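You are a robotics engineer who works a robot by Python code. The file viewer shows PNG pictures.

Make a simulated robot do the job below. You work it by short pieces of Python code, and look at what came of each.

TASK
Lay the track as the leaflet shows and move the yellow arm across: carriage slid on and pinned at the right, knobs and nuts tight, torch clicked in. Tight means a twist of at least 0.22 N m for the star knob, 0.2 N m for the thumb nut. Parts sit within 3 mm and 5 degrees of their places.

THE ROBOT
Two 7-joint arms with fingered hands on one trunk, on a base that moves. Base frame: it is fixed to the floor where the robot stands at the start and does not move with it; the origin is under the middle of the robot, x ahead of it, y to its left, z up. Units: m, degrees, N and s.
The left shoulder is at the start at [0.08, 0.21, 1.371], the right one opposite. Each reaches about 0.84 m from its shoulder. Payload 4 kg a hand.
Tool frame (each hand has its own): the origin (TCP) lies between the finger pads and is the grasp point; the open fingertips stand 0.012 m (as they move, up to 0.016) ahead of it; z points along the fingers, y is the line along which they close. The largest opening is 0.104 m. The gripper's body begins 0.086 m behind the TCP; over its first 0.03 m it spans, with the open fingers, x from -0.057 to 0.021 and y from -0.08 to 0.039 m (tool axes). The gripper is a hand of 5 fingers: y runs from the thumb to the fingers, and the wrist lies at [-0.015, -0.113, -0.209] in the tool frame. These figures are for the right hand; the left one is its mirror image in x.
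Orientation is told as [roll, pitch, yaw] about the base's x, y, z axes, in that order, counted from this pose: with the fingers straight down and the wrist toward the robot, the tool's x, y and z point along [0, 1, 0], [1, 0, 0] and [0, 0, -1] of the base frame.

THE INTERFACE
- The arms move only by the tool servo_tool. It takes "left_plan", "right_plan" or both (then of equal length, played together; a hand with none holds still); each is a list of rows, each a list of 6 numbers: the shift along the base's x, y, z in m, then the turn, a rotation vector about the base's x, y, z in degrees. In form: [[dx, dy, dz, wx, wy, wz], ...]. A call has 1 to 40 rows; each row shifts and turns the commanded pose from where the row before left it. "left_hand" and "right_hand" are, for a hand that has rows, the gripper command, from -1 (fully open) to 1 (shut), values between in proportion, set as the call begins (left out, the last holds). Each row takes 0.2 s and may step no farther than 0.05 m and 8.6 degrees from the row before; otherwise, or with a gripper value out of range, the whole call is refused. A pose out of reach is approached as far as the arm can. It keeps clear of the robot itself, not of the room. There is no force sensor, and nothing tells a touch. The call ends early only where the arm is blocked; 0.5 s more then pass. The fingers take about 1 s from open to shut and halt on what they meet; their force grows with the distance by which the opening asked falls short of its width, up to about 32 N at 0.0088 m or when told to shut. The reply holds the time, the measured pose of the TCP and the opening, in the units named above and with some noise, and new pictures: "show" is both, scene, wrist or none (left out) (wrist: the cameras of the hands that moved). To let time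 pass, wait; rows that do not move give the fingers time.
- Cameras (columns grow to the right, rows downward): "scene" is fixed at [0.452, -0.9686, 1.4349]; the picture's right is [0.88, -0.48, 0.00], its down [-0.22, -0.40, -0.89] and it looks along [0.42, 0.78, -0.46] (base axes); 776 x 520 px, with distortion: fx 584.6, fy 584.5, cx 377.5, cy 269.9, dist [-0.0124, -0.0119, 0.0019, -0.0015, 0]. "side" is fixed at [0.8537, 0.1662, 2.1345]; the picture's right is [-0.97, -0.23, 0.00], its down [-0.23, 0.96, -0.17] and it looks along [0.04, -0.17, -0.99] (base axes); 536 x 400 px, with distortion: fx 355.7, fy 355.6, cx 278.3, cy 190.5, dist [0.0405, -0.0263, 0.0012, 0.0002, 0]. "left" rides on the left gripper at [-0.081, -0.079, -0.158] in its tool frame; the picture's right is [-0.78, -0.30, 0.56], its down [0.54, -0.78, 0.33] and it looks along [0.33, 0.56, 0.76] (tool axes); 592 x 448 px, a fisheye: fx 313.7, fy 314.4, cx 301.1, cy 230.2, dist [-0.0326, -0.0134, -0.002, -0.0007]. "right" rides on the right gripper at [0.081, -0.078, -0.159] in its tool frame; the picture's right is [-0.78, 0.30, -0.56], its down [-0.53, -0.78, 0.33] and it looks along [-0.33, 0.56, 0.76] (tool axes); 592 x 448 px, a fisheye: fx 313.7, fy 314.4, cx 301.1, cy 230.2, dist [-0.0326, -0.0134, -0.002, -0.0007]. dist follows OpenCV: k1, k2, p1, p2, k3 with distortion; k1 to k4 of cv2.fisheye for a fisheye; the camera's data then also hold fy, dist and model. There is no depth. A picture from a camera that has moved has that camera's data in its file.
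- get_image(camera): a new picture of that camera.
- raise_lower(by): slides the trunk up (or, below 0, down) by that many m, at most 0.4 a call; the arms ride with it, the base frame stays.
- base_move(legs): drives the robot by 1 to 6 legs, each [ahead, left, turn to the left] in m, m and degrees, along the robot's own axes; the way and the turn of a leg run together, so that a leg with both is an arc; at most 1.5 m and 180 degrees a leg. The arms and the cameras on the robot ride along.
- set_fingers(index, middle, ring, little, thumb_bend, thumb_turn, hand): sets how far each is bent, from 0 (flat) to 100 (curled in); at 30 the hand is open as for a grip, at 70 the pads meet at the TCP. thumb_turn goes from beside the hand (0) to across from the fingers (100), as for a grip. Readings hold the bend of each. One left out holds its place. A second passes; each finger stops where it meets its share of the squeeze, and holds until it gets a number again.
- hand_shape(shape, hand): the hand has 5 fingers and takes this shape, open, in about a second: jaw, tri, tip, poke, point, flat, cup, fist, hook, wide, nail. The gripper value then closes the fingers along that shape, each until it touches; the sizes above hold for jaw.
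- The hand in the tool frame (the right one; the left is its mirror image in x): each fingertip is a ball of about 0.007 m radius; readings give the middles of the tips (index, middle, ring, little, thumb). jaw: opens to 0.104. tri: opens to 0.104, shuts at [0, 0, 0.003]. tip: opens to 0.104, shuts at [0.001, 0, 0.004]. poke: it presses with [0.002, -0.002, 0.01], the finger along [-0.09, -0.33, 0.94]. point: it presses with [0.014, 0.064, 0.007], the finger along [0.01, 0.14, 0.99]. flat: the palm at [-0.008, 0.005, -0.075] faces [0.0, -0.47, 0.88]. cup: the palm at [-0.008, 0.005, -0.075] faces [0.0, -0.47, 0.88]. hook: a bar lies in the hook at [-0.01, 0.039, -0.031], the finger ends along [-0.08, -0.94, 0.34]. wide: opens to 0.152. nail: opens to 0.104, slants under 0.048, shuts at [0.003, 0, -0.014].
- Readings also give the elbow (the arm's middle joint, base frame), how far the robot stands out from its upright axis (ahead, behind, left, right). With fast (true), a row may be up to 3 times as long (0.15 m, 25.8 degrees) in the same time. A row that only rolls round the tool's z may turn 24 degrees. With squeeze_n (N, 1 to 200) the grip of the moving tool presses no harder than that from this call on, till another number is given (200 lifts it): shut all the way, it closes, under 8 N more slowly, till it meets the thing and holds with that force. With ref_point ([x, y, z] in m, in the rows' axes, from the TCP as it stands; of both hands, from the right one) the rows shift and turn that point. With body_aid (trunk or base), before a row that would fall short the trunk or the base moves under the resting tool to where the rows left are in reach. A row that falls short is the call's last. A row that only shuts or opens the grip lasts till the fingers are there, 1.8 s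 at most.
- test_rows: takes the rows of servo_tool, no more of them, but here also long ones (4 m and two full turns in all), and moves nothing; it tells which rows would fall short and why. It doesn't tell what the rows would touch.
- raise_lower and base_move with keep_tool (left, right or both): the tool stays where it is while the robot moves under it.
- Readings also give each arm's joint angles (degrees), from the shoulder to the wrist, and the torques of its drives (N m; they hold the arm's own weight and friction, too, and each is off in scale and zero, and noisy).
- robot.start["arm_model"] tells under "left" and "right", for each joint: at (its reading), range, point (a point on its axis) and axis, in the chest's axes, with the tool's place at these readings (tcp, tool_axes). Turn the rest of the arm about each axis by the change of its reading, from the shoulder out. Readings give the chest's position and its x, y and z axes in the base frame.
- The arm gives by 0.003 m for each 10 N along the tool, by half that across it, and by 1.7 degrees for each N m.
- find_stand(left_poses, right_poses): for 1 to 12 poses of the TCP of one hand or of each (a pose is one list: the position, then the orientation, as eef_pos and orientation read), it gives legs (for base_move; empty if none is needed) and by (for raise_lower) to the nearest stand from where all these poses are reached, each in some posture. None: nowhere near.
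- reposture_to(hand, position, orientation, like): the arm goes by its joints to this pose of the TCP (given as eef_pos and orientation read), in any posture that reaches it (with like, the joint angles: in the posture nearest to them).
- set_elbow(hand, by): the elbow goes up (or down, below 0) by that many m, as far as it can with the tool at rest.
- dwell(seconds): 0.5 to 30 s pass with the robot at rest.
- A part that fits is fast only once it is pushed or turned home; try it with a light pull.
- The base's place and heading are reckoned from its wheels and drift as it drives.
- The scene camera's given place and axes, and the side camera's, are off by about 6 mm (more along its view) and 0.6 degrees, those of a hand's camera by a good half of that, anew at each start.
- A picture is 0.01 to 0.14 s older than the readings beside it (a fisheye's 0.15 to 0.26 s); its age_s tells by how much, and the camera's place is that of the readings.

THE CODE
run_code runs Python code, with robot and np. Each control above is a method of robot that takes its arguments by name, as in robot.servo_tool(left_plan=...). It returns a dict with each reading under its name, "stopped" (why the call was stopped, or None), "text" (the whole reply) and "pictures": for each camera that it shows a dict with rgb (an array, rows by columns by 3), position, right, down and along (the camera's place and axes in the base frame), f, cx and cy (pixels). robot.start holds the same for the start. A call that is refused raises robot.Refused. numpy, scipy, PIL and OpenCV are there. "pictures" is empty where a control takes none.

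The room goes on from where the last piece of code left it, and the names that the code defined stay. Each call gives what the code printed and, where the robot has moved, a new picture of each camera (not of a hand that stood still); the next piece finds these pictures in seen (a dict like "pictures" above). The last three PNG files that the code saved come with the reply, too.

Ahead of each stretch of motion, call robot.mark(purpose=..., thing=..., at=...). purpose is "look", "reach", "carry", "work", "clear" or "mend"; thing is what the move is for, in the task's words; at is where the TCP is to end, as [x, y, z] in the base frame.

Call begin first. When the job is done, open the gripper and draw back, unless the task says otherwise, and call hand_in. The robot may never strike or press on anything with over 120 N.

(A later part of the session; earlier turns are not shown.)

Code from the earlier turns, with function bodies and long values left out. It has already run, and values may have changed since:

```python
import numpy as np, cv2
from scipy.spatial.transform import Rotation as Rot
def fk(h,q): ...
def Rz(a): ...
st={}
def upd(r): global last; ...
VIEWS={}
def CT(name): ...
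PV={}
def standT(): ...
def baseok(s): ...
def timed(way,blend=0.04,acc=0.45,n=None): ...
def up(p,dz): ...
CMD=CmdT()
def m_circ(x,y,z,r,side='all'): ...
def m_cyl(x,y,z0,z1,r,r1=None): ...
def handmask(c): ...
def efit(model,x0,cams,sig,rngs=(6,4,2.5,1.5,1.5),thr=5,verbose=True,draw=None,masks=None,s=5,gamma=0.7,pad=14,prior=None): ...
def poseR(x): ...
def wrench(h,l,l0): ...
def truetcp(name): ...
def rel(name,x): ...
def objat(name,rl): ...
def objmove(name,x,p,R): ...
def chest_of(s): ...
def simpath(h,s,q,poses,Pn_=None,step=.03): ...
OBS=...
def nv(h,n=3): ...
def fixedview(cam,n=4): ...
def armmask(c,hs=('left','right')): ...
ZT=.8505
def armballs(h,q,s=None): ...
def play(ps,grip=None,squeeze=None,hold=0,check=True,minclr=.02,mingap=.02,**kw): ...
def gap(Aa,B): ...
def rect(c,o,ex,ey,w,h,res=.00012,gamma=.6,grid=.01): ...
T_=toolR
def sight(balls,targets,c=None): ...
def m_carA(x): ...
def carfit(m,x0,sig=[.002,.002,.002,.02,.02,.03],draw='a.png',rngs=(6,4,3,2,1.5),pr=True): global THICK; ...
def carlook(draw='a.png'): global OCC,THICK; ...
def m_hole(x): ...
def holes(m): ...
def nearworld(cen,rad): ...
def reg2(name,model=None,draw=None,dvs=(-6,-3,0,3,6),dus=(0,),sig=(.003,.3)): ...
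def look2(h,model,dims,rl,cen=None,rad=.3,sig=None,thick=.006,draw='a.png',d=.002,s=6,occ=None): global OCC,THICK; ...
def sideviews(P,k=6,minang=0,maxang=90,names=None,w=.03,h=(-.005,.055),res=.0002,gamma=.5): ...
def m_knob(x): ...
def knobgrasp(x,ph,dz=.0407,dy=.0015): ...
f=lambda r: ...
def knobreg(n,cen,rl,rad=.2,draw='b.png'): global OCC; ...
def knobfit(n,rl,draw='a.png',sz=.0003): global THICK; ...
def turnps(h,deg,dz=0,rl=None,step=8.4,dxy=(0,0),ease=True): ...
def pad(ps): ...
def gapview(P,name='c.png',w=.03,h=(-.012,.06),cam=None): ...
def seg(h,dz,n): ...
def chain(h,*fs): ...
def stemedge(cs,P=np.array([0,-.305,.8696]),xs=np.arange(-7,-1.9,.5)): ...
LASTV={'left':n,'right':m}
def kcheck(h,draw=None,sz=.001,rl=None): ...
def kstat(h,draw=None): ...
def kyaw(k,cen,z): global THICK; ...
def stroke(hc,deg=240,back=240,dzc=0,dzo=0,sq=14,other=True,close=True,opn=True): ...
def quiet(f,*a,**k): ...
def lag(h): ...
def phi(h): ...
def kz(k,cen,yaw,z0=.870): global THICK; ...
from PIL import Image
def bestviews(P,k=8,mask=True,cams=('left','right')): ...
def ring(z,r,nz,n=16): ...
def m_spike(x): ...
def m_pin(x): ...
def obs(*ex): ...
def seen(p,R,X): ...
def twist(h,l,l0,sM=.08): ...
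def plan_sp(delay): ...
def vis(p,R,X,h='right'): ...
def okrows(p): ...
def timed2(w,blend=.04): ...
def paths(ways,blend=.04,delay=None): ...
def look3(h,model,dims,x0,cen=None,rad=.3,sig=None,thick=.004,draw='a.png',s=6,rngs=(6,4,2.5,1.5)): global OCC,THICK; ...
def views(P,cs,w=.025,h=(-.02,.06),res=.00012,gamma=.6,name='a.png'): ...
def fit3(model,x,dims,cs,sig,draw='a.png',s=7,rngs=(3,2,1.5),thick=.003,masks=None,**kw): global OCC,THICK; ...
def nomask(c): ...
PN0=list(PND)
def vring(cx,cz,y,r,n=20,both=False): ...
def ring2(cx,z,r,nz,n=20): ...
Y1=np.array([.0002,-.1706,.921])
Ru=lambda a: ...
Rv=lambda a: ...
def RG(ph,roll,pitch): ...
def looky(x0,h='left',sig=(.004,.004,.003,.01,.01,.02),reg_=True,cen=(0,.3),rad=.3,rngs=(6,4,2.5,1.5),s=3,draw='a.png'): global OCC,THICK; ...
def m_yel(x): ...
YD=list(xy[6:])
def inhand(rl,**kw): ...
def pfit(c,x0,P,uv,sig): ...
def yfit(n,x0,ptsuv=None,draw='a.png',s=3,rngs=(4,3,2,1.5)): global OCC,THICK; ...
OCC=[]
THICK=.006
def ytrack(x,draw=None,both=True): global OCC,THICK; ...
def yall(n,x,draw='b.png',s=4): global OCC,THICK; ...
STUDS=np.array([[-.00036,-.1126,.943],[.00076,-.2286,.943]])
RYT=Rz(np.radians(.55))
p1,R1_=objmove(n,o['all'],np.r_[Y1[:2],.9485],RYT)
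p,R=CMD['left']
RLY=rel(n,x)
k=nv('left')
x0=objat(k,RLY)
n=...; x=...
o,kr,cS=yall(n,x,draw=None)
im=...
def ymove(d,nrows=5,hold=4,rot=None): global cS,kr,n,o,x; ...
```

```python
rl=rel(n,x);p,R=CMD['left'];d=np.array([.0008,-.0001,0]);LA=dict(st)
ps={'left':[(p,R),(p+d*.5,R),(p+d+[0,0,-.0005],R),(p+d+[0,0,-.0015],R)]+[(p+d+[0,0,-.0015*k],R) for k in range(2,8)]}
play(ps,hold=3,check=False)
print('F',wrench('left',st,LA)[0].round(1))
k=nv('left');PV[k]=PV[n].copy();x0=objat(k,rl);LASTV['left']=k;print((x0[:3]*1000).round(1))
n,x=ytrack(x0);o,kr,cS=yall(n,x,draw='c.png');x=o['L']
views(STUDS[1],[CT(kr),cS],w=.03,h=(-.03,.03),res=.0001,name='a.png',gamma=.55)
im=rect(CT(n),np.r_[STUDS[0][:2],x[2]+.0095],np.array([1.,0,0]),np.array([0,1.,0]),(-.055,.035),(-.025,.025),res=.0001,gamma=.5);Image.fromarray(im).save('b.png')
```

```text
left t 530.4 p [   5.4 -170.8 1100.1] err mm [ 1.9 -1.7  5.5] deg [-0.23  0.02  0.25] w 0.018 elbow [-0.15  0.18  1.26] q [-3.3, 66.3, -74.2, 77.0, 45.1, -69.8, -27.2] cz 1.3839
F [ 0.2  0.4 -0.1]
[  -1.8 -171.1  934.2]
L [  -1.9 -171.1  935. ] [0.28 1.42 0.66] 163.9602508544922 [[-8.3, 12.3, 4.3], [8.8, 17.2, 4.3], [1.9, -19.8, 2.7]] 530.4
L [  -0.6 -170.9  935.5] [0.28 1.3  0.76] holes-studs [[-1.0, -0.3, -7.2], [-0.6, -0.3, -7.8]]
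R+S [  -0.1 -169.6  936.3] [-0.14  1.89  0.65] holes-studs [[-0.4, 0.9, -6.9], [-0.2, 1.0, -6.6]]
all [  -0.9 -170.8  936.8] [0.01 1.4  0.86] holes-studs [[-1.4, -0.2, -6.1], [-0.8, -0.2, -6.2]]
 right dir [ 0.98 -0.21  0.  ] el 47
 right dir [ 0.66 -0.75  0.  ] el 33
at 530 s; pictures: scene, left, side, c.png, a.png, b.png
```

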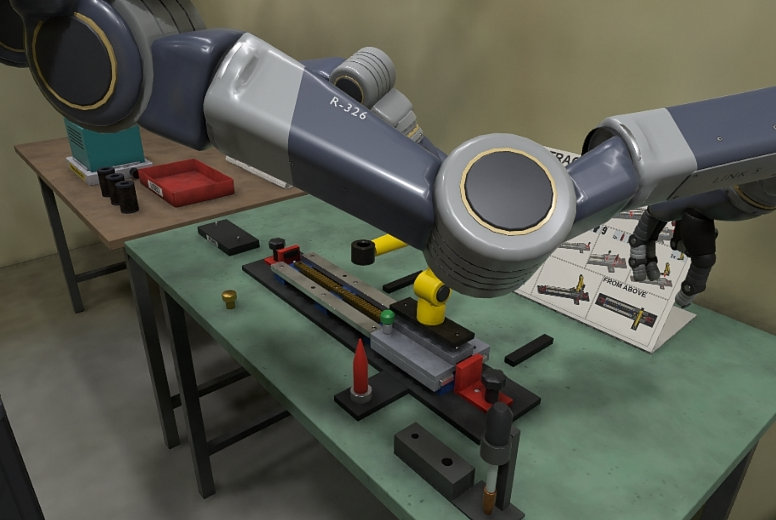

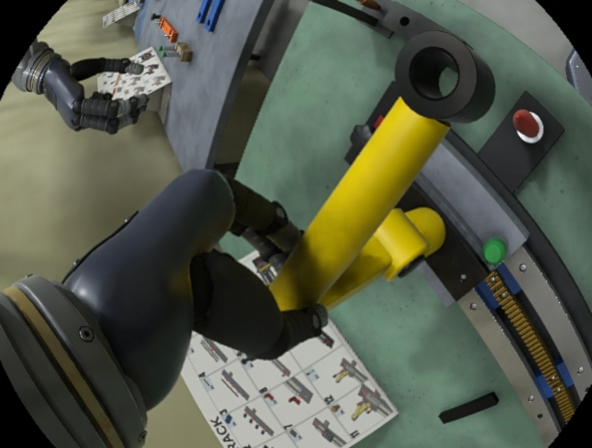

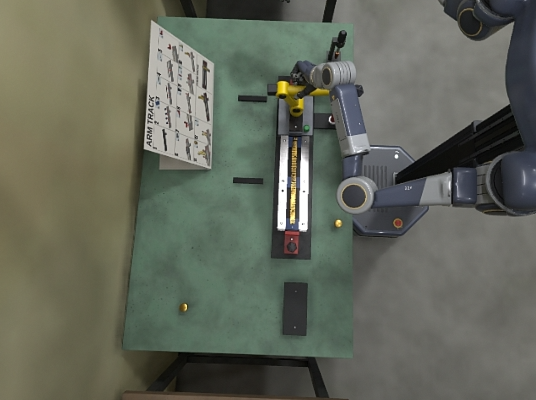

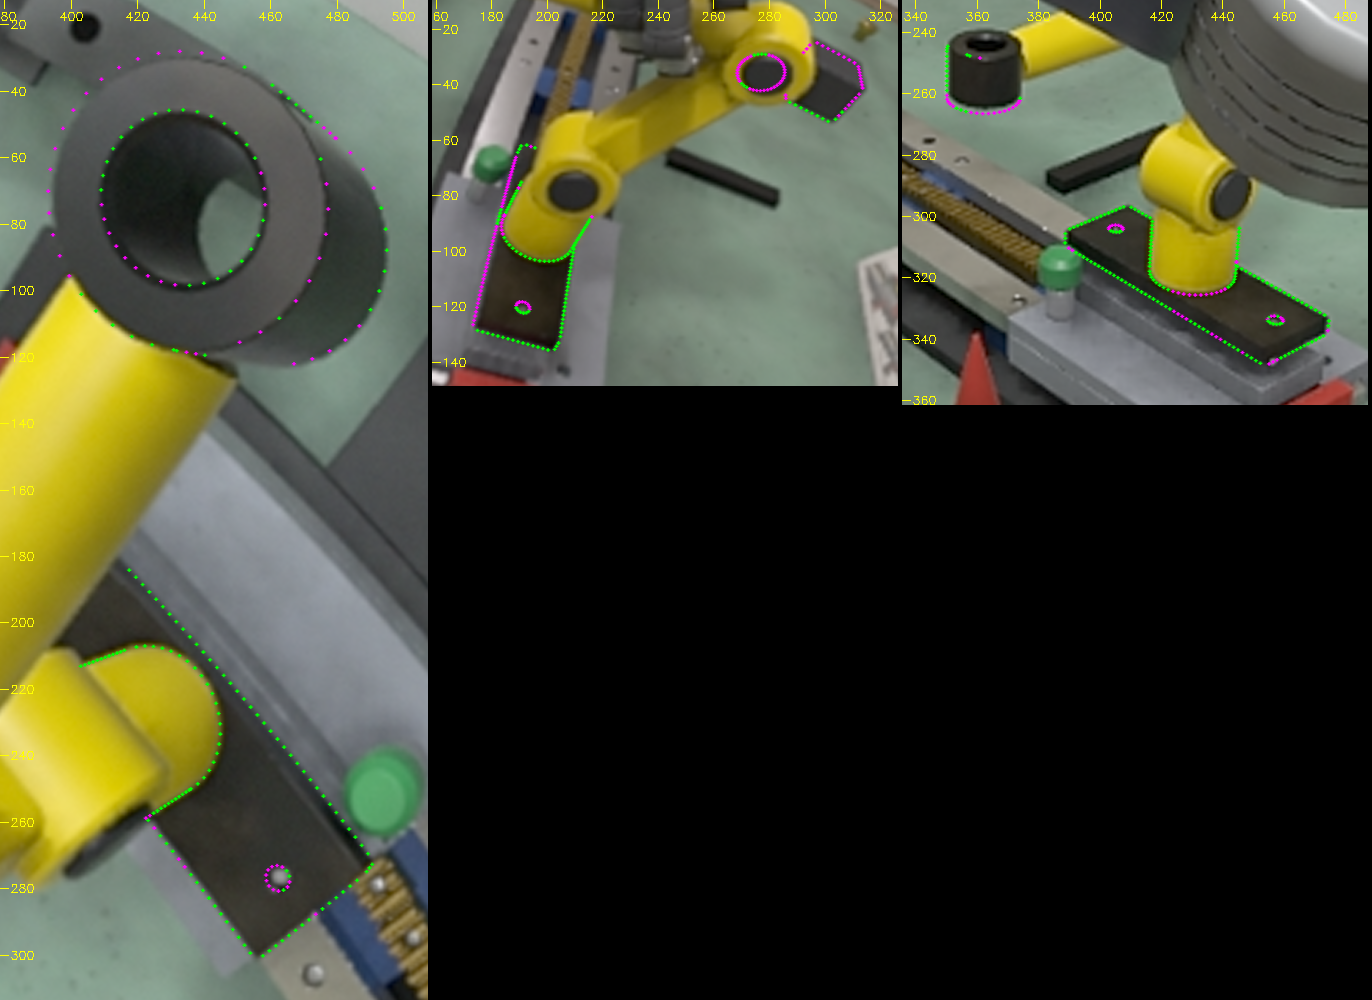

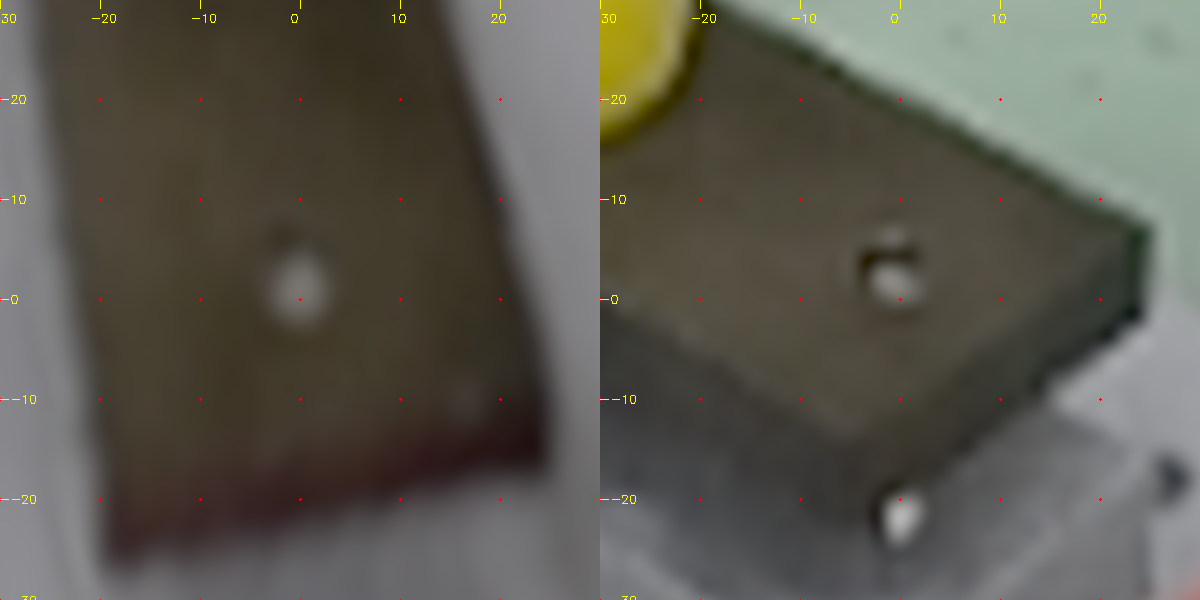

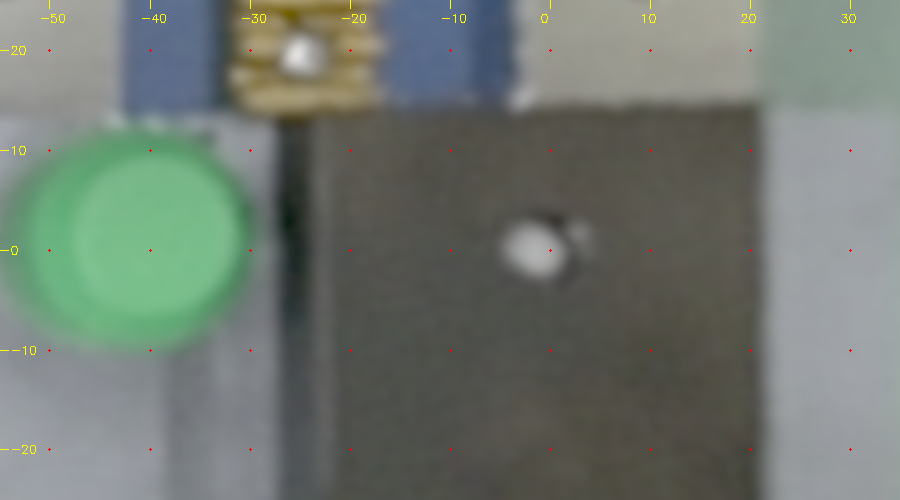

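```python
rl=rel(n,x);p,R=CMD['left'];LA=dict(st)
play({'left':timed([CMD['left'],(p+[-.0035,0,-.0165],Rv(-1)@R,.02)],n=7)},hold=3,check=False)
print('F',wrench('left',st,LA)[0].round(1))
k=nv('left');PV[k]=PV[n].copy();x0=objat(k,rl);LASTV['left']=k;print((x0[:3]*1000).round(1))
n,x=ytrack(np.r_[Y1,0,0,.01]);o,kr,cS=yall(n,x,draw='c.png');x=o['L']
views(STUDS[1],[CT(kr),cS],w=.03,h=(-.05,.015),res=.0001,name='a.png',gamma=.55)
```

```text
left t 532.5 p [   1.1 -171.4 1084.7] err mm [ 1.1 -2.4  6.6] deg [-0.53  0.16  0.39] w 0.0183 elbow [-0.16  0.18  1.25] q [-3.0, 64.3, -75.5, 77.5, 42.4, -68.0, -26.2] cz 1.3839
F [ 0.4 -0.   5.9]
[  -1.8 -171.9  921.6]
L [  -0.6 -171.3  921.1] [0.4  0.17 0.63] 166.50692749023438 [[-8.3, 12.3, 4.3], [9.5, 15.9, 2.5], [0.5, -18.8, 2.9]] 532.5
L [  -0.6 -170.8  921.9] [0.25 0.21 0.62] holes-studs [[-0.8, -0.2, -20.8], [-0.7, -0.2, -21.3]]
R+S [  -0.  -169.3  922.4] [-0.08  0.6   0.68] holes-studs [[-0.4, 1.3, -20.6], [-0.1, 1.3, -20.5]]
all [  -1.1 -170.6  923.4] [0.01 0.4  0.66] holes-studs [[-1.4, -0.0, -19.6], [-1.2, -0.0, -19.6]]
 right dir [ 0.98 -0.21  0.  ] el 47
 right dir [ 0.66 -0.75  0.  ] el 33
at 533 s; pictures: scene, left, side, c.png, a.png
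```

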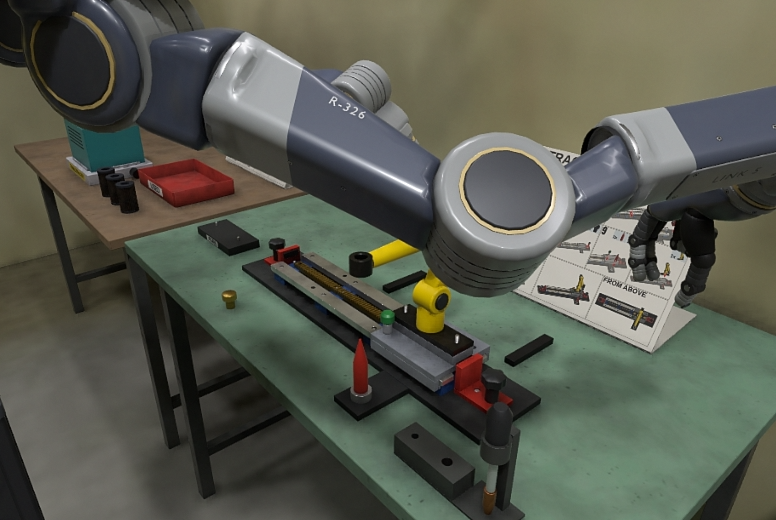

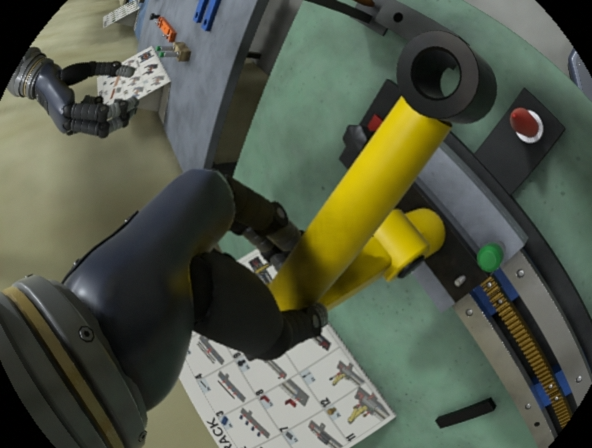

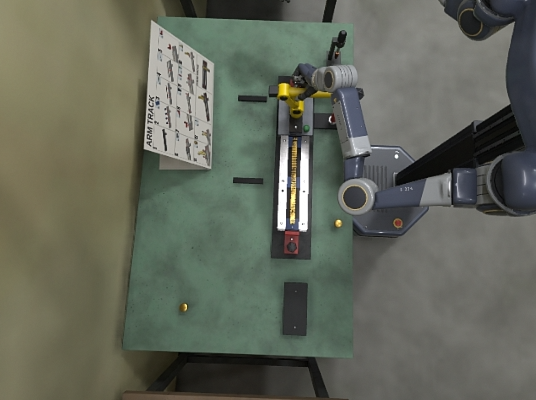

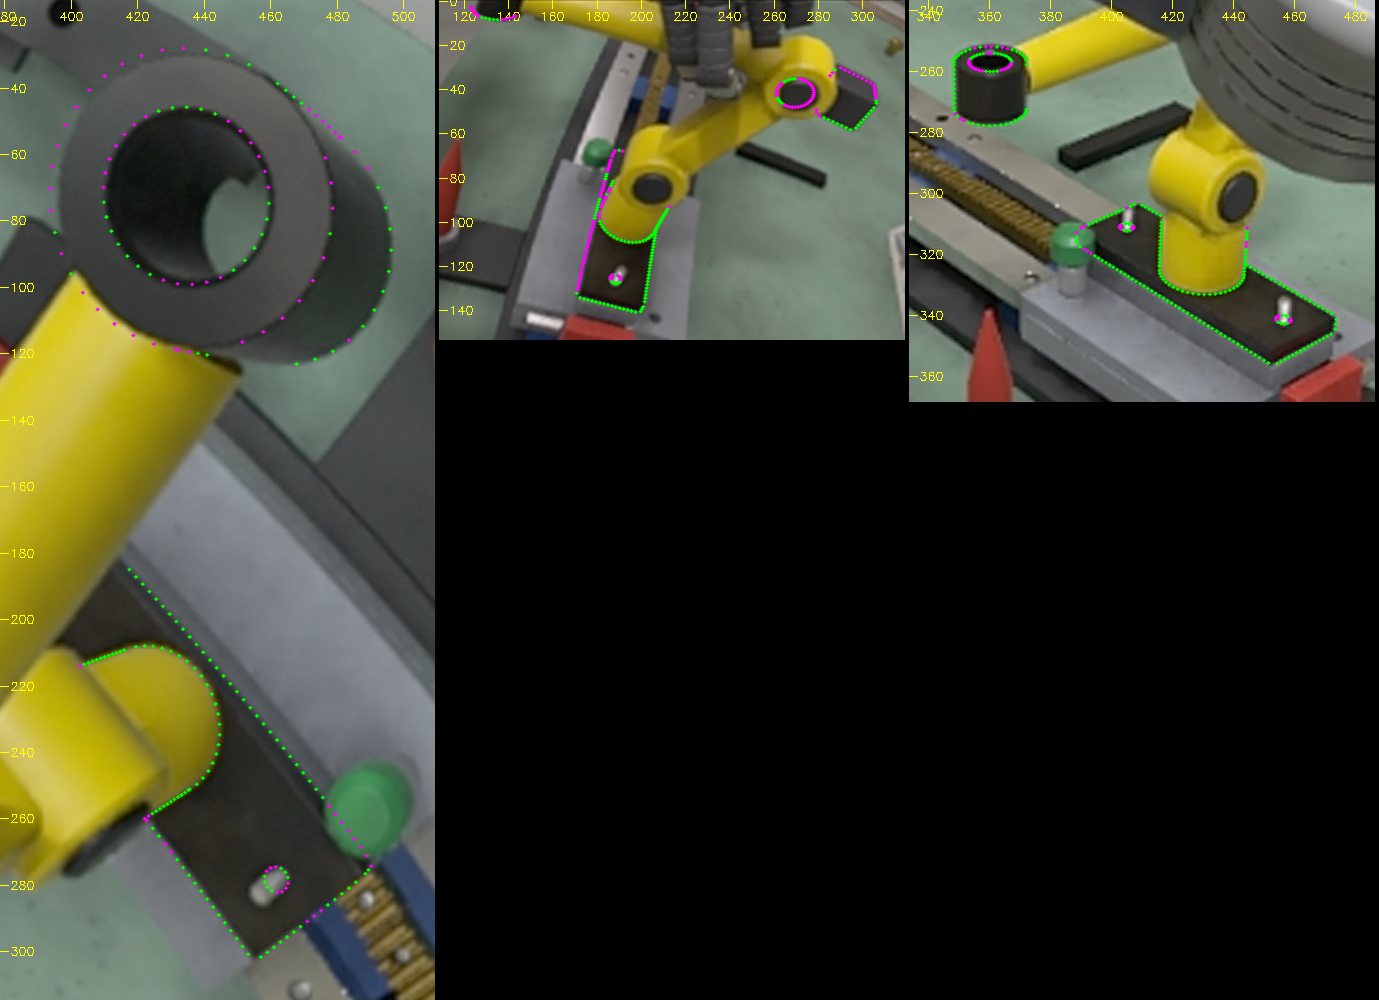

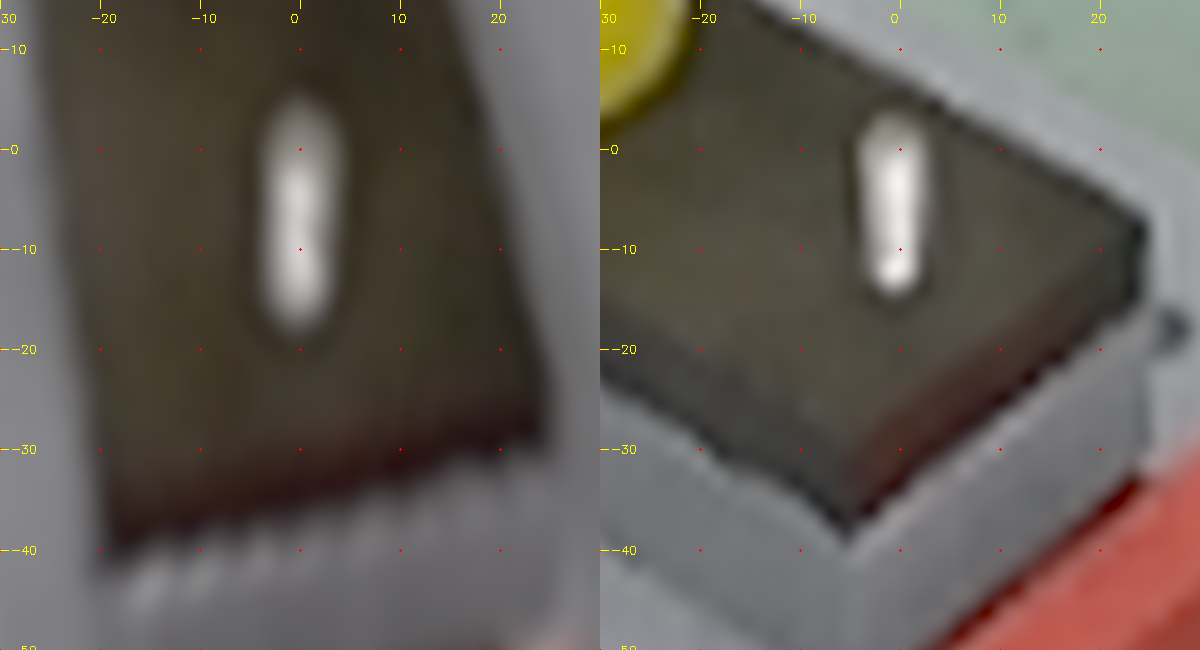

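```python
pr_,Rr_=truetcp(kr);cS=fixedview('scene',6);ims=[]
for c in (cS,CT(n)):
    d=Rr_.T@(pr_+Rr_@[0,0,-.06]-c['position']);print('view dir in tool',(d/np.linalg.norm(d)).round(2),np.linalg.norm(d).round(2))
    e=np.cross(d,[0,0,-1.]);e/=np.linalg.norm(e);print(' right',e.round(2))
    ims.append(rect(c,pr_,Rr_@e,Rr_@[0,0,-1.],(-.14,.14),(-.02,.24),res=.0004,gamma=.6))
Image.fromarray(np.hstack(ims)).save('a.png')
N1=np.array([-.161,.216,ZT]);N2=np.array([.357,.517,ZT])
ims,o_=sideviews(N1,k=5,maxang=62,w=.025,h=(-.015,.05),res=.00018)
Image.fromarray(np.hstack(ims)).save('b.png')
print([k for k,v in VIEWS.items() if v['cam'] not in ('left','right')])
```

```text
view dir in tool [-0.66  0.66  0.36] 0.69
 right [-0.71 -0.71 -0.  ]
view dir in tool [-0.78 -0.62 -0.01] 0.41
 right [ 0.62 -0.78  0.  ]
[(np.float64(0.173), 'L15', 55), (np.float64(0.199), 'L11', 60), (np.float64(0.2), 'L7', 60), (np.float64(0.201), 'L13', 60), (np.float64(0.201), 'L14', 60)]
['S0', 'T0', 'T1', 'S1']
at 533 s; pictures: a.png, b.png
```

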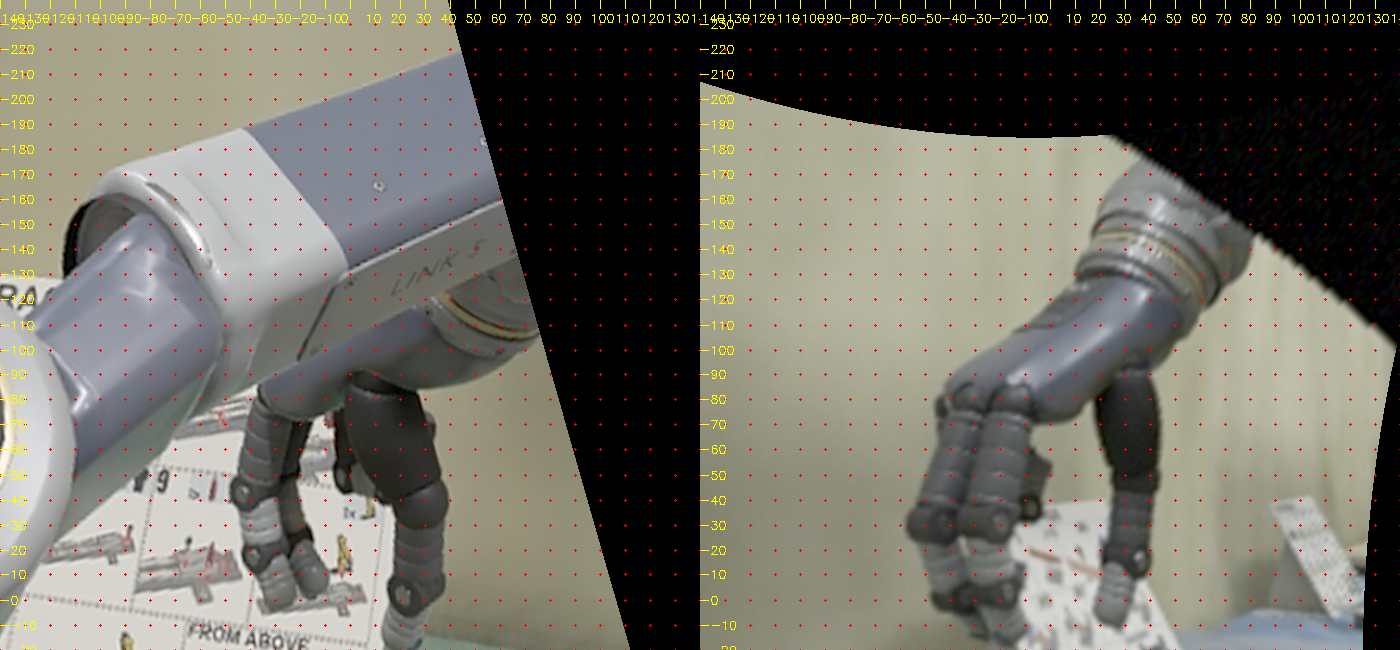

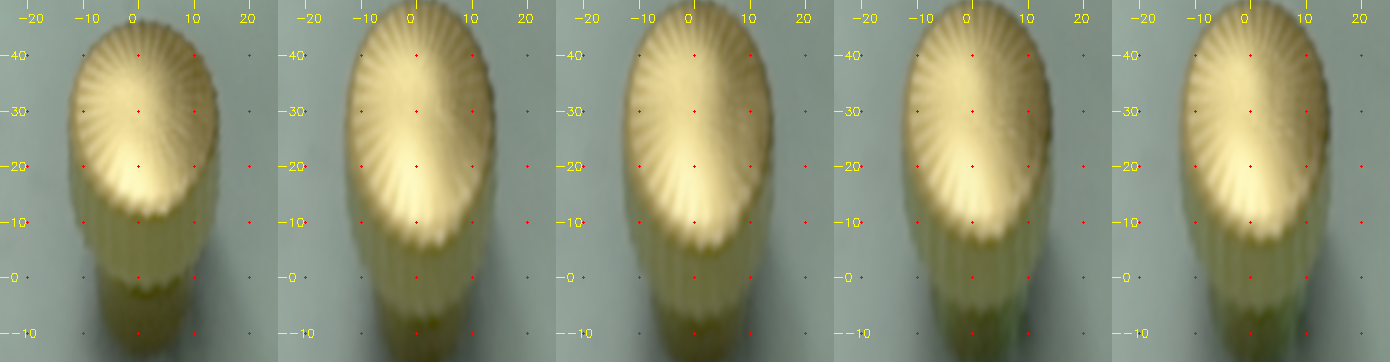

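```python
def ray(c,xy):
    d=Rr_.T@(pr_+Rr_@[0,0,-.06]-c['position']);e=np.cross(d,[0,0,-1.]);e/=np.linalg.norm(e);o=Rr_.T@(c['position']-pr_);X=e*xy[0]/1000+np.array([0,0,-xy[1]/1000]);return o,(X-o)/np.linalg.norm(X-o)
def tri2(a,b):
    A=np.zeros((3,3));bb=np.zeros(3);rs=[ray(cS,a),ray(CT(n),b)]
    for o_,d in rs: M=np.eye(3)-np.outer(d,d);A+=M;bb+=M@o_
    X=np.linalg.solve(A,bb);return (X*1000).round(1),round(1000*np.linalg.norm(np.cross(X-rs[0][0],rs[0][1])),1)
for nm,a,b in [('idx tip',(-27,3),(-15.5,-10)),('mid tip',(-16,9),(-31,-12)),('thumb tip',(20,-13),(25,-3)),('idx PIP screw',(-43,43),(-18,30)),('idx DIP screw',(-37,17),(-14,7)),('thumb IP screw',(21,2),(35,17)),('idx PIP',(-38,43),(-25,31)),('idx DIP',(-33,17),(-20,6)),('thumb IP',(26,4),(30,16)),('thumb MCP',(29,38),(33,46)),('thumb meta',(17,68),(31,72)),('idx MCP',(-29,80),(-17,80)),('mid PIP',(-25,48),(-45,31))]:
    print(nm,tri2(a,b))
print(np.round(np.array(st['right_fingertips'])*1000,1))
def m_nut(x):
    r,H0,H1,rs=x[6:10]
    E=m_cyl(0,0,H0+.001,H1-.001,r)+ring(H0,r,-1,24)+m_circ(0,0,H1,r)+m_cyl(0,0,.001,H0,rs)+ring(0,rs,-1,16)
    q=r*.7;k=rs*.7;return x[:3],poseR(x),E,[(-q,q,-q,q,H0+.0005,H1-.0005),(-r*.92,r*.92,-r*.38,r*.38,H0+.0005,H1-.0005),(-r*.38,r*.38,-r*.92,r*.92,H0+.0005,H1-.0005),(-k,k,-k,k,.0005,H0)]
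vs=[o_[1] for o_ in bestviews(np.array([N1+[0,0,.005],N1+[0,0,.03]]),40)];print(bestviews(np.array([N1+[0,0,.005],N1+[0,0,.03]]),40)[::2])
```

```text
idx tip (array([11. , 28.1,  4.4]), np.float64(1.5))
mid tip (array([-8.7, 32.7,  7.5]), np.float64(2.5))
thumb tip (array([  2.8, -29.8,   3.6]), np.float64(1.9))
idx PIP screw (array([ 22.4,  39.7, -35.1]), np.float64(2.6))
idx DIP screw (array([ 20.3,  32.8, -12.1]), np.float64(0.8))
thumb IP screw (array([  9.8, -37.9, -16.7]), np.float64(1.3))
idx PIP (array([ 14.4,  41. , -34.1]), np.float64(1.0))
idx DIP (array([ 13.4,  34.3, -10. ]), np.float64(0.2))
thumb IP (array([  2.4, -37.4, -15.5]), np.float64(1.7))
thumb MCP (array([  2.3, -41.4, -48. ]), np.float64(2.8))
thumb meta (array([  9. , -32.2, -75.5]), np.float64(3.2))
idx MCP (array([ 12.4,  29.5, -77.1]), np.float64(1.3))
mid PIP (array([ -9.4,  46.9, -32.1]), np.float64(0.3))
[[  9.2  29.2   3.6]
 [ -9.7  28.    4.2]
 [-25.2  -6.7 -54.9]
 [-36.   -7.7 -61.6]
 [ -0.6 -29.9   3.2]]
[(np.float64(0.174), 'L15', np.float64(0.0), 'az', -118, 'el', 55), (np.float64(0.201), 'L13', np.float64(0.0), 'az', -119, 'el', 60), (np.float64(0.201), 'L7', np.float64(0.0), 'az', -118, 'el', 60), (np.float64(0.215), 'L6', np.float64(0.0), 'az', -117, 'el', 61), (np.float64(0.236), 'L142', np.float64(0.0), 'az', -126, 'el', 56), (np.float64(0.264), 'L140', np.float64(0.0), 'az', -124, 'el', 58), (np.float64(0.29), 'L177', np.float64(0.0), 'az', -119, 'el', 43), (np.float64(0.292), 'L167', np.float64(0.0), 'az', -119, 'el', 44), (np.float64(0.293), 'L158', np.float64(0.0), 'az', -119, 'el', 44), (np.float64(0.329), 'L186', np.float64(0.0), 'az', -171, 'el', 37), (np.float64(0.341), 'L152', np.float64(0.0), 'az', -169, 'el', 37), (np.float64(0.348), 'L148', np.float64(0.0), 'az', -168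, 'el', 38), (np.float64(0.362), 'L147', np.float64(0.0), 'az', -168, 'el', 41), (np.float64(0.419), 'R151', np.float64(0.0), 'az', 81, 'el', 25), (np.float64(0.541), 'L0', np.float64(0.0), 'az', -24, 'el', 56), (np.float64(0.684), 'R157', np.float64(0.0), 'az', 104, 'el', 18), (np.float64(0.685), 'R163', np.float64(0.0), 'az', 105, 'el', 17), (np.float64(0.692), 'R153', np.float64(0.0), 'az', 104, 'el', 20), (np.float64(0.715), 'R126', np.float64(0.0), 'az', 101, 'el', 28)]
at 533 s; pictures: none, as the robot has not moved
```

```python
cs=[CT(k) for k in ('L15','L142','L177','L186','L152')]+[cS];THICK=.004;OCC=[]
xn,sd=efit(m_nut,np.r_[N1,0,0,0,.013,.019,.030,.008],cs,[.003,.003,0,0,0,0,.001,.003,.003,.001],rngs=(4,2.5,1.5),thr=3,masks=[nomask(c) for c in cs],draw='a.png',s=6,cadj=(.001,.15));print((xn*1000).round(1))
NTD=list(xn[6:]);N1=xn[:3].copy()
def handballs(w=.036,onnut=False):
    yt=w/2*1000+7.7;yf=17.9 if onnut else yt;yt=20 if onnut else yt;df=29-yf;dt=29.5-yt
    ch=[[(9.2,yf,3.6,7),(11.5,34.5-.85*df,-10,8),(12.5,41-.55*df,-34,9),(10.5,29.5,-77,10)],
        [(-9.5,yf,4.2,7),(-10.5,36-.85*df,-10,8),(-11,44-.55*df,-33,9),(-9,33,-78,10)],
        [(-.5,-yt,3.2,7.3),(.5,-37.5+.8*dt,-15.5,8.5),(.5,-41.5+.45*dt,-48,10),(4,-34+.15*dt,-72,15),(5,-30,-95,16)],
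        [(-25,-7,-55,7),(-26,-5,-40,8),(-27,16,-37,9),(-28,30,-80,10)],[(-36,-8,-62,7),(-39,-4,-48,8),(-43,12,-48,8.5),(-48,22,-84,9.5)],
        [(8,22,-82,14),(5,-35,-115,17)],[(-12,25,-83,14),(-15,-35,-115,22)],[(-43,16,-86,14),(-38,-35,-115,18)],
        [(-15,-57,-133,33),(-15,-80,-165,38),(-15,-113,-209,48)],[(85,-85,-168,22),(60,-87,-178,12),(10,-85,-172,9)]]
    o=[]
    for i,c in enumerate(ch):
        c=np.array(c,float)
        for a,b in zip(c[:-1],c[1:]):
            m=max(2,int(np.linalg.norm((a-b)[:3])/5));o.append(np.c_[np.linspace(a,b,m)/1000,np.full(m,i)])
    return np.vstack(o)
HN=['index','middle','thumb','ring','little','palm1','palm2','palm3','wrist','camera']
def sdbox(P,lo,hi):
    q=np.maximum(np.array(lo)-P,P-np.array(hi));return np.linalg.norm(np.maximum(q,0),axis=1)+np.minimum(q.max(1),0)
def sdcyl(P,c,ax,r,h):
    d=P-c;a=d@ax;q=np.c_[np.linalg.norm(d-a[:,None]*ax,axis=1)-r,np.abs(a)-h];return np.linalg.norm(np.maximum(q,0),axis=1)+np.minimum(q.max(1),0)
def sdcap(P,a,b,ra,rb):
    a=np.array(a);b=np.array(b);t=np.clip((P-a)@(b-a)/((b-a)@(b-a)),0,1);return np.linalg.norm(P-a-t[:,None]*(b-a),axis=1)-(ra+(rb-ra)*t)
YA=np.array([-.0002,-.1706,.921]);ex_,ey_,ez_=np.eye(3)
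def sdworld(P,torch=False):
    Q=(P-YA)@Rz(np.radians(.6));ua=np.array([.0443,0,.1053]);ua/=np.linalg.norm(ua);un=np.array([ua[2],0,-ua[0]]);U=np.c_[(Q-[0,0,.0633])@un,Q[:,1],(Q-[0,0,.0633])@ua]
    D={'foot':sdbox(Q,(-.0228,-.073,-.02),(.0228,.073,.010)),'column':sdcyl(Q,np.array([0,0,.028]),ez_,.0221,.02),'hub':sdcyl(Q,np.array([0,0,.0633]),ey_,.0225,.0215),'cap':sdcyl(Q,np.array([0,0,.0633]),ey_,.0142,.0235),
       'upper':sdbox(U,(-.0135,-.016,0),(.0135,.016,.114)),'elbow':sdcyl(Q,np.array([.0443,0,.1686]),ey_,.021,.0225),'motor':sdbox(Q,(.06,-.014,.154),(.094,.014,.183)),
       'fore':sdcap(Q,(.0443,0,.1686),(-.125,0,.162),.0155,.012),'ring':sdcyl(Q,np.array([-.1405,0,.162]),ez_,.016,.012),
       'pin':sdcyl(P,np.array([-.0383,-.1107,.9245]),ez_,.0111,.0195),'spike':sdcap(P,(-.1402,-.17,.92),(-.1402,-.17,.9655),.0106,.002),
       'stop':sdbox(P,(-.024,-.263,.86),(.024,-.252,.914)),'knob':sdcyl(P,np.array([0,-.305,.9]),ez_,.018,.015),'deck':sdbox(P,(-.055,-.245,.86),(.055,.27,.9052))}
    return D
def handclr(h,p,R,B):
    P=p+(B[:,:3]*[1 if h=='right' else -1,1,1])@R.T;D=sdworld(P);best=(1,)
    for k,d in D.items():
        d=d-B[:,3];i=d.argmin()
        if d[i]<best[0]: best=(d[i],k,HN[int(B[i,4])])
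    return best
def nutR(h,ph,al_,be):
    """be>0: index side up; al>0: thumb side up"""
    s=1 if h=='right' else -1
    return T_(ph)@Rot.from_euler('x',al_,degrees=True).as_matrix()@Rot.from_euler('y',s*be,degrees=True).as_matrix()
print(nutR('right',0,0,20)@[.081,-.078,-.159],nutR('right',0,10,0)@[0,-.02,0],nutR('left',0,0,20)@[-.081,-.078,-.159])
BO=handballs(.034);BC=handballs(onnut=True)
def nutpose(h,ph,al_,be,z,stud=None):
    R=nutR(h,ph,al_,be);c=STUDS[1 if h=='right' else 0] if stud is None else stud;return np.r_[c[:2],z]-R@[0,0,.0037],R
for be in (0,10,15,20,25):
  for al_ in (-10,-5,0,5,10):
    phs=np.arange(-120,181,5);c=np.array([handclr('right',*nutpose('right',ph,al_,be,.9555),BO)[0] for ph in phs]);ok=c>.003
    best=(0,0,0);i=0
    while i<len(phs):
        j=i
        while j<len(phs) and ok[j]: j+=1
        if j-i>best[0]: best=(j-i,i,j-1)
        i=j+1
    lo,hi=phs[best[1]],phs[best[2]]
    print(be,al_,'range',lo,hi,hi-lo,handclr('right',*nutpose('right',lo-5,al_,be,.9555),BO)[1:],handclr('right',*nutpose('right',hi+5,al_,be,.9555),BO)[1:],'min in',round(c[best[1]+2:best[2]-1].min()*1000,1) if best[0]>4 else '')
```

```text
n 550 of 580 mad 0.16 inl 0.89
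[-161.9  216.   850.5    0.     0.     0.    13.5   19.2   30.7    8.8]
[-0.078   0.0217  0.1771] [-0.0197  0.      0.0035] [-0.078  -0.0217  0.1771]
0 -10 range -10 0 10 ('ring', 'wrist') ('ring', 'camera') min in 
0 -5 range -15 5 20 ('fore', 'wrist') ('fore', 'camera') min in 15.5
0 0 range -20 25 45 ('fore', 'wrist') ('hub', 'index') min in 8.9
0 5 range -25 25 50 ('fore', 'wrist') ('hub', 'index') min in 10.8
0 10 range -35 25 60 ('fore', 'wrist') ('hub', 'index') min in 11.2
10 -10 range -20 35 55 ('ring', 'wrist') ('cap', 'index') min in 4.2
10 -5 range -30 35 65 ('fore', 'wrist') ('hub', 'index') min in 8.4
10 0 range -35 30 65 ('fore', 'wrist') ('hub', 'index') min in 11.0
10 5 range -45 30 75 ('fore', 'wrist') ('hub', 'index') min in 11.5
10 10 range -55 30 85 ('fore', 'wrist') ('hub', 'index') min in 8.7
15 -10 range -25 40 65 ('ring', 'wrist') ('cap', 'index') min in 7.6
15 -5 range -30 40 70 ('ring', 'wrist') ('cap', 'index') min in 7.6
15 0 range -40 35 75 ('fore', 'wrist') ('hub', 'index') min in 9.8
15 5 range -50 35 85 ('fore', 'wrist') ('hub', 'index') min in 10.2
15 10 range -60 35 95 ('fore', 'wrist') ('hub', 'index') min in 7.7
20 -10 range -30 45 75 ('ring', 'wrist') ('cap', 'index') min in 7.4
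20 -5 range -35 40 75 ('ring', 'wrist') ('cap', 'index') min in 9.0
20 0 range -45 40 85 ('ring', 'wrist') ('hub', 'index') min in 8.7
20 5 range -50 40 90 ('fore', 'wrist') ('hub', 'index') min in 8.8
20 10 range -60 40 100 ('fore', 'wrist') ('hub', 'index') min in 8.8
25 -10 range -35 45 80 ('ring', 'wrist') ('cap', 'index') min in 8.8
25 -5 range -35 45 80 ('ring', 'wrist') ('cap', 'index') min in 8.2
25 0 range -45 45 90 ('ring', 'wrist') ('hub', 'index') min in 7.6
25 5 range -55 40 95 ('ring', 'wrist') ('hub', 'index') min in 10.2
25 10 range -60 40 100 ('fore', 'wrist') ('hub', 'index') min in 8.8
at 533 s; pictures: a.png
```

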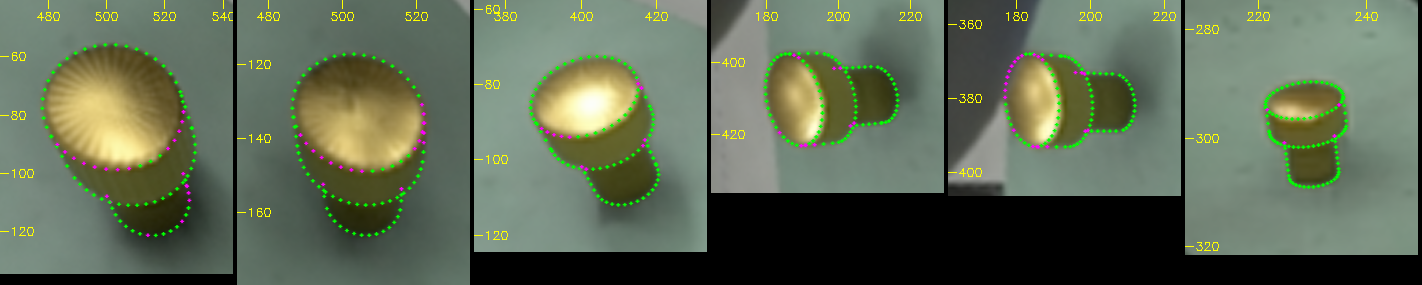

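```python
AL,BE=3,20;HC=np.array([0,-.0003,.005]);ZHEAD=.025
def npose(h,ph,c,zb):
    """TCP pose with the nut's bottom at zb on axis c"""
    R=nutR(h,ph,AL,BE);return np.r_[c[:2],zb+ZHEAD]-R@HC,R
def yballs(o):
    B=[(0,0,z,.026) for z in (.02,.045,.065)]+[(0,y,.005,.024) for y in (-.05,.05)]+[(.0443*k,0,.0633+.1053*k,.021) for k in (.25,.5,.75)]+[(.0443,0,.1686,.028),(.078,0,.1686,.021)]+[(u,0,.165,.015) for u in np.arange(.015,-.125,-.02)]+[(-.1405,0,.162,.02)]
    return np.array(B)+np.r_[o,0]
OBS['yellow']=yballs(YA)
sK=standT();ql=np.array(st['left_joint angles']);qr=np.array(st['right_joint angles']);pl,Rl=CMD['left'];pr,Rr=CMD['right'];Pn=obs()
# right to nut 1 from K
for ph in (0,20,40,60,80):
    p,R=npose('right',ph,N1,ZT)
    q,r=simpath('right',sK,qr.copy(),[(pr,Rr),(np.array([-.06,-.25,1.17]),nutR('right',50,AL,10)),(np.array([-.12,-.05,1.16]),R),(up(p,.06),R),(p,R)],Pn);print('R nut1',ph,f(r),q.round(),armballs('right',q,sK)[15,:3].round(2))
# left to nut 2 from N
N2=np.array([.357,.517,ZT])
for sN in [(-.30,.08,0),(-.30,.15,0),(-.33,.15,0),(-.33,.2,0),(-.31,.1,-8),(-.36,.2,0)]:
  for cz in (1.384,1.33):
    s=np.r_[sN,cz]
    for ph in (0,25):
        p,R=npose('left',ph,N2,ZT);ph0=p+np.r_[sK[:2]-s[:2],.06+sK[3]-cz]
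        q,r0=simpath('left',sK,ql.copy(),[(up(pl,.06),Rl),(ph0,Rz(np.radians(-sN[2]))@R)],obs('yellow'),step=.06)
        q,r=simpath('left',s,q,[(up(p,.06),R),(p,R)],obs('yellow'));print('L nut2',sN,cz,ph,baseok(s),f(r),'q4',round(q[3]))
```

```text
R nut1 0 (50, 238, 14, 6, 0.0) [-33.  39. -74.  56.  -0. -60. 112.] [-0.26 -0.16  1.15]
R nut1 20 (49, 252, 18, 6, 0.0) [-24.  37. -73.  59.   6. -46.  85.] [-0.26 -0.19  1.14]
R nut1 40 (37, 263, 18, 6, 0.0) [-20.  39. -72.  56.  28. -36.  48.] [-0.25 -0.2   1.15]
R nut1 60 (29, 273, 18, 6, 0.0) [-22.  43. -68.  46.  61. -36.   3.] [-0.23 -0.19  1.16]
R nut1 80 (34, 273, 18, 6, 0.1) [-31.  49. -60.  29.  85. -46. -37.] [-0.23 -0.15  1.18]
L nut2 (-0.3, 0.08, 0) 1.384 0 True (160, 379, 61, 2, 22.1) q4 2
L nut2 (-0.3, 0.08, 0) 1.384 25 True (180, 367, 65, 2, 1.9) q4 2
L nut2 (-0.3, 0.08, 0) 1.33 0 True (160, 392, 56, 2, 10.9) q4 2
L nut2 (-0.3, 0.08, 0) 1.33 25 True (180, 363, 64, 1, 0.1) q4 25
L nut2 (-0.3, 0.15, 0) 1.384 0 True (160, 374, 62, 2, 8.2) q4 2
L nut2 (-0.3, 0.15, 0) 1.384 25 True (180, 339, 69, 1, 0.1) q4 26
L nut2 (-0.3, 0.15, 0) 1.33 0 True (160, 375, 62, 6, 0.1) q4 14
L nut2 (-0.3, 0.15, 0) 1.33 25 True (154, 338, 65, 1, 0.0) q4 41
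L nut2 (-0.33, 0.15, 0) 1.384 0 True (160, 375, 61, 2, 20.8) q4 2
L nut2 (-0.33, 0.15, 0) 1.384 25 True (180, 360, 65, 2, 0.1) q4 2
L nut2 (-0.33, 0.15, 0) 1.33 0 True (160, 388, 56, 2, 8.1) q4 2
L nut2 (-0.33, 0.15, 0) 1.33 25 True (178, 358, 70, 2, 0.1) q4 27
L nut2 (-0.33, 0.2, 0) 1.384 0 True (160, 371, 62, 2, 12.3) q4 2
L nut2 (-0.33, 0.2, 0) 1.384 25 True (180, 345, 72, 2, 0.0) q4 19
L nut2 (-0.33, 0.2, 0) 1.33 0 True (160, 378, 61, 2, 0.1) q4 6
L nut2 (-0.33, 0.2, 0) 1.33 25 True (163, 344, 69, 6, 0.0) q4 36
L nut2 (-0.31, 0.1, -8) 1.384 0 True (160, 379, 61, 2, 12.5) q4 2
L nut2 (-0.31, 0.1, -8) 1.384 25 True (180, 346, 57, 1, 0.0) q4 18
L nut2 (-0.31, 0.1, -8) 1.33 0 True (160, 390, 59, 6, 2.5) q4 2
L nut2 (-0.31, 0.1, -8) 1.33 25 True (161, 343, 53, 1, 0.0) q4 35
L nut2 (-0.36, 0.2, 0) 1.384 0 True (160, 372, 61, 2, 26.7) q4 2
L nut2 (-0.36, 0.2, 0) 1.384 25 True (180, 365, 65, 2, 7.0) q4 2
L nut2 (-0.36, 0.2, 0) 1.33 0 True (160, 385, 56, 2, 12.9) q4 2
L nut2 (-0.36, 0.2, 0) 1.33 25 True (180, 365, 67, 2, 0.1) q4 20
at 533 s; pictures: none, as the robot has not moved
```

```python
for sN in [(-.31,.10,0),(-.31,.15,0),(-.33,.15,0),(-.34,.2,0)]:
    s=np.r_[sN,1.384]
    for ph in (45,60):
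        p,R=npose('left',ph,N2,ZT);ph0=p+np.r_[sK[:2]-s[:2],.06]
        q,r0=simpath('left',sK,ql.copy(),[(up(pl,.06),Rl),(ph0,R)],obs('yellow'),step=.06)
        q,r=simpath('left',s,q,[(up(p,.06),R),(p,R)],obs('yellow'));print('L nut2',sN,ph,baseok(s),f(r),q.round())
def fullballs(h,q,s):
    pc,Rc=chest_of(s);p,R,pts,_=fk(h,q);pts=pts@Rc.T+pc;p=Rc@p+pc;R=Rc@R
    A=np.vstack([np.c_[np.linspace(a,b,10),np.full(10,r)] for a,b,r in [(pts[1]+[0,0,.05],pts[1],.075),(pts[1],pts[3],.058),(pts[3],pts[5],.05)]])
    B=BO[::2];return np.vstack([A,np.c_[p+(B[:,:3]*[1 if h=='right' else -1,1,1])@R.T,B[:,3]]]),A
def armclr(A): return min((d-A[:,3]).min() for d in sdworld(A[:,:3]).values())
RNG={'right':(37,-43),'left':(43,-37)}
def strokesim(s,q0,verbose=True):
    Q={};out=[]
    for h in ('left','right'):
        c=STUDS[1 if h=='right' else 0];q=q0[h].copy();hi,lo=RNG[h];P0=npose(h,hi,c,.933)
        q,_=simpath(h,s,q,[(up(P0[0],.12),P0[1]),P0],obs('yellow','pin'),step=.06);mg=99;err=0
        for cyc in range(2):
            qs=[q]
            for a,b in zip(np.linspace(hi,lo,7)[:-1],np.linspace(hi,lo,7)[1:]):
                q,r=simpath(h,s,q,[npose(h,a,c,.933),npose(h,b,c,.933)],obs('yellow','pin'));qs.append(q);mg=min(mg,r['mg']);err=max(err,r['err'])
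            q,r=simpath(h,s,q,[npose(h,a,c,.933) for a in np.linspace(lo,hi,7)],obs('yellow','pin'))
        Q[h]=qs;FB=[fullballs(h,q,s) for q in qs];Q[h+'B']=FB
        out.append((h,'mg',mg,'err',err,'col',r['col'],'clr',r['clr'],'arm',round(1000*min(armclr(b[1]) for b in FB)),'q4',[round(qs[i][3]) for i in (0,3,6)]))
    g=[round(1000*gap(a[0],b[0])) for a,b in zip(Q['leftB'],Q['rightB'])]
    if verbose: print(np.round(s,3),out,'gap',g)
    return Q
q0={'left':np.array([48.5,14.8,-47.8,82.1,-16.8,-66.2,50.3]),'right':np.array([48.5,14.8,-47.8,82.1,-16.8,-66.2,50.3])}
for u in (-.55,-.50,-.45):
    for cz in (1.384,1.44): Q=strokesim(np.array([u,-.17,0,cz]),q0)
Q=strokesim(np.array([-.505,-.09,0,1.384]),q0)
```

```text
L nut2 (-0.31, 0.1, 0) 45 True (197, 341, 71, 1, 0.1) [ 32.  49. -41.  22.  29. -29.  38.]
L nut2 (-0.31, 0.1, 0) 60 True (205, 334, 73, 6, 0.1) [ 29.  48. -40.  26.   6. -35.  72.]
L nut2 (-0.31, 0.15, 0) 45 True (197, 325, 73, 1, 0.0) [ 31.  45. -42.  32.  18. -33.  52.]
L nut2 (-0.31, 0.15, 0) 60 True (194, 320, 68, 6, 0.0) [ 26.  44. -41.  33.  -0. -40.  80.]
L nut2 (-0.33, 0.15, 0) 45 True (197, 340, 74, 2, 0.1) [ 25.  50. -40.  21.  21. -29.  50.]
L nut2 (-0.33, 0.15, 0) 60 True (207, 335, 71, 6, 0.1) [ 21.  49. -39.  22.   1. -36.  80.]
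L nut2 (-0.34, 0.2, 0) 45 True (197, 335, 74, 2, 0.1) [ 20.  49. -40.  23.  14. -31.  61.]
L nut2 (-0.34, 0.2, 0) 60 True (207, 333, 69, 6, 0.1) [ 15.  49. -39.  22.  -2. -39.  88.]
[-0.55  -0.17   0.     1.384] [('left', 'mg', 43, 'err', 0, 'col', 255, 'clr', 99, 'arm', 25, 'q4', [80, 80, 62]), ('right', 'mg', 39, 'err', 0, 'col', 232, 'clr', 79, 'arm', 24, 'q4', [61, 80, 80])] gap [52, 46, 43, 41, 43, 47, 53]
[-0.55 -0.17  0.    1.44] [('left', 'mg', 52, 'err', 0, 'col', 249, 'clr', 99, 'arm', 25, 'q4', [71, 71, 52]), ('right', 'mg', 49, 'err', 0, 'col', 220, 'clr', 98, 'arm', 24, 'q4', [51, 71, 71])] gap [52, 46, 43, 41, 43, 47, 53]
[-0.5   -0.17   0.     1.384] [('left', 'mg', 40, 'err', 0, 'col', 203, 'clr', 99, 'arm', 25, 'q4', [90, 91, 75]), ('right', 'mg', 37, 'err', 0, 'col', 185, 'clr', 68, 'arm', 24, 'q4', [75, 91, 90])] gap [52, 46, 43, 41, 43, 47, 53]
[-0.5  -0.17  0.    1.44] [('left', 'mg', 50, 'err', 0, 'col', 191, 'clr', 99, 'arm', 25, 'q4', [81, 82, 66]), ('right', 'mg', 46, 'err', 0, 'col', 171, 'clr', 90, 'arm', 24, 'q4', [66, 82, 81])] gap [52, 46, 43, 41, 43, 47, 53]
[-0.45  -0.17   0.     1.384] [('left', 'mg', 42, 'err', 0, 'col', 107, 'clr', 99, 'arm', 25, 'q4', [98, 101, 87]), ('right', 'mg', 35, 'err', np.float64(0.1), 'col', 106, 'clr', 59, 'arm', 24, 'q4', [87, 100, 98])] gap [52, 46, 43, 41, 43, 47, 53]
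[-0.45 -0.17  0.    1.44] [('left', 'mg', 51, 'err', np.float64(0.1), 'col', 91, 'clr', 99, 'arm', 25, 'q4', [89, 91, 78]), ('right', 'mg', 45, 'err', np.float64(0.1), 'col', 156, 'clr', 101, 'arm', 24, 'q4', [78, 91, 89])] gap [52, 46, 43, 41, 43, 47, 53]
[-0.505 -0.09   0.     1.384] [('left', 'mg', 35, 'err', 0, 'col', 251, 'clr', 99, 'arm', 25, 'q4', [79, 84, 71]), ('right', 'mg', 44, 'err', 0, 'col', 160, 'clr', 76, 'arm', 24, 'q4', [73, 91, 95])] gap [52, 46, 43, 41, 43, 47, 53]
at 533 s; pictures: none, as the robot has not moved
```

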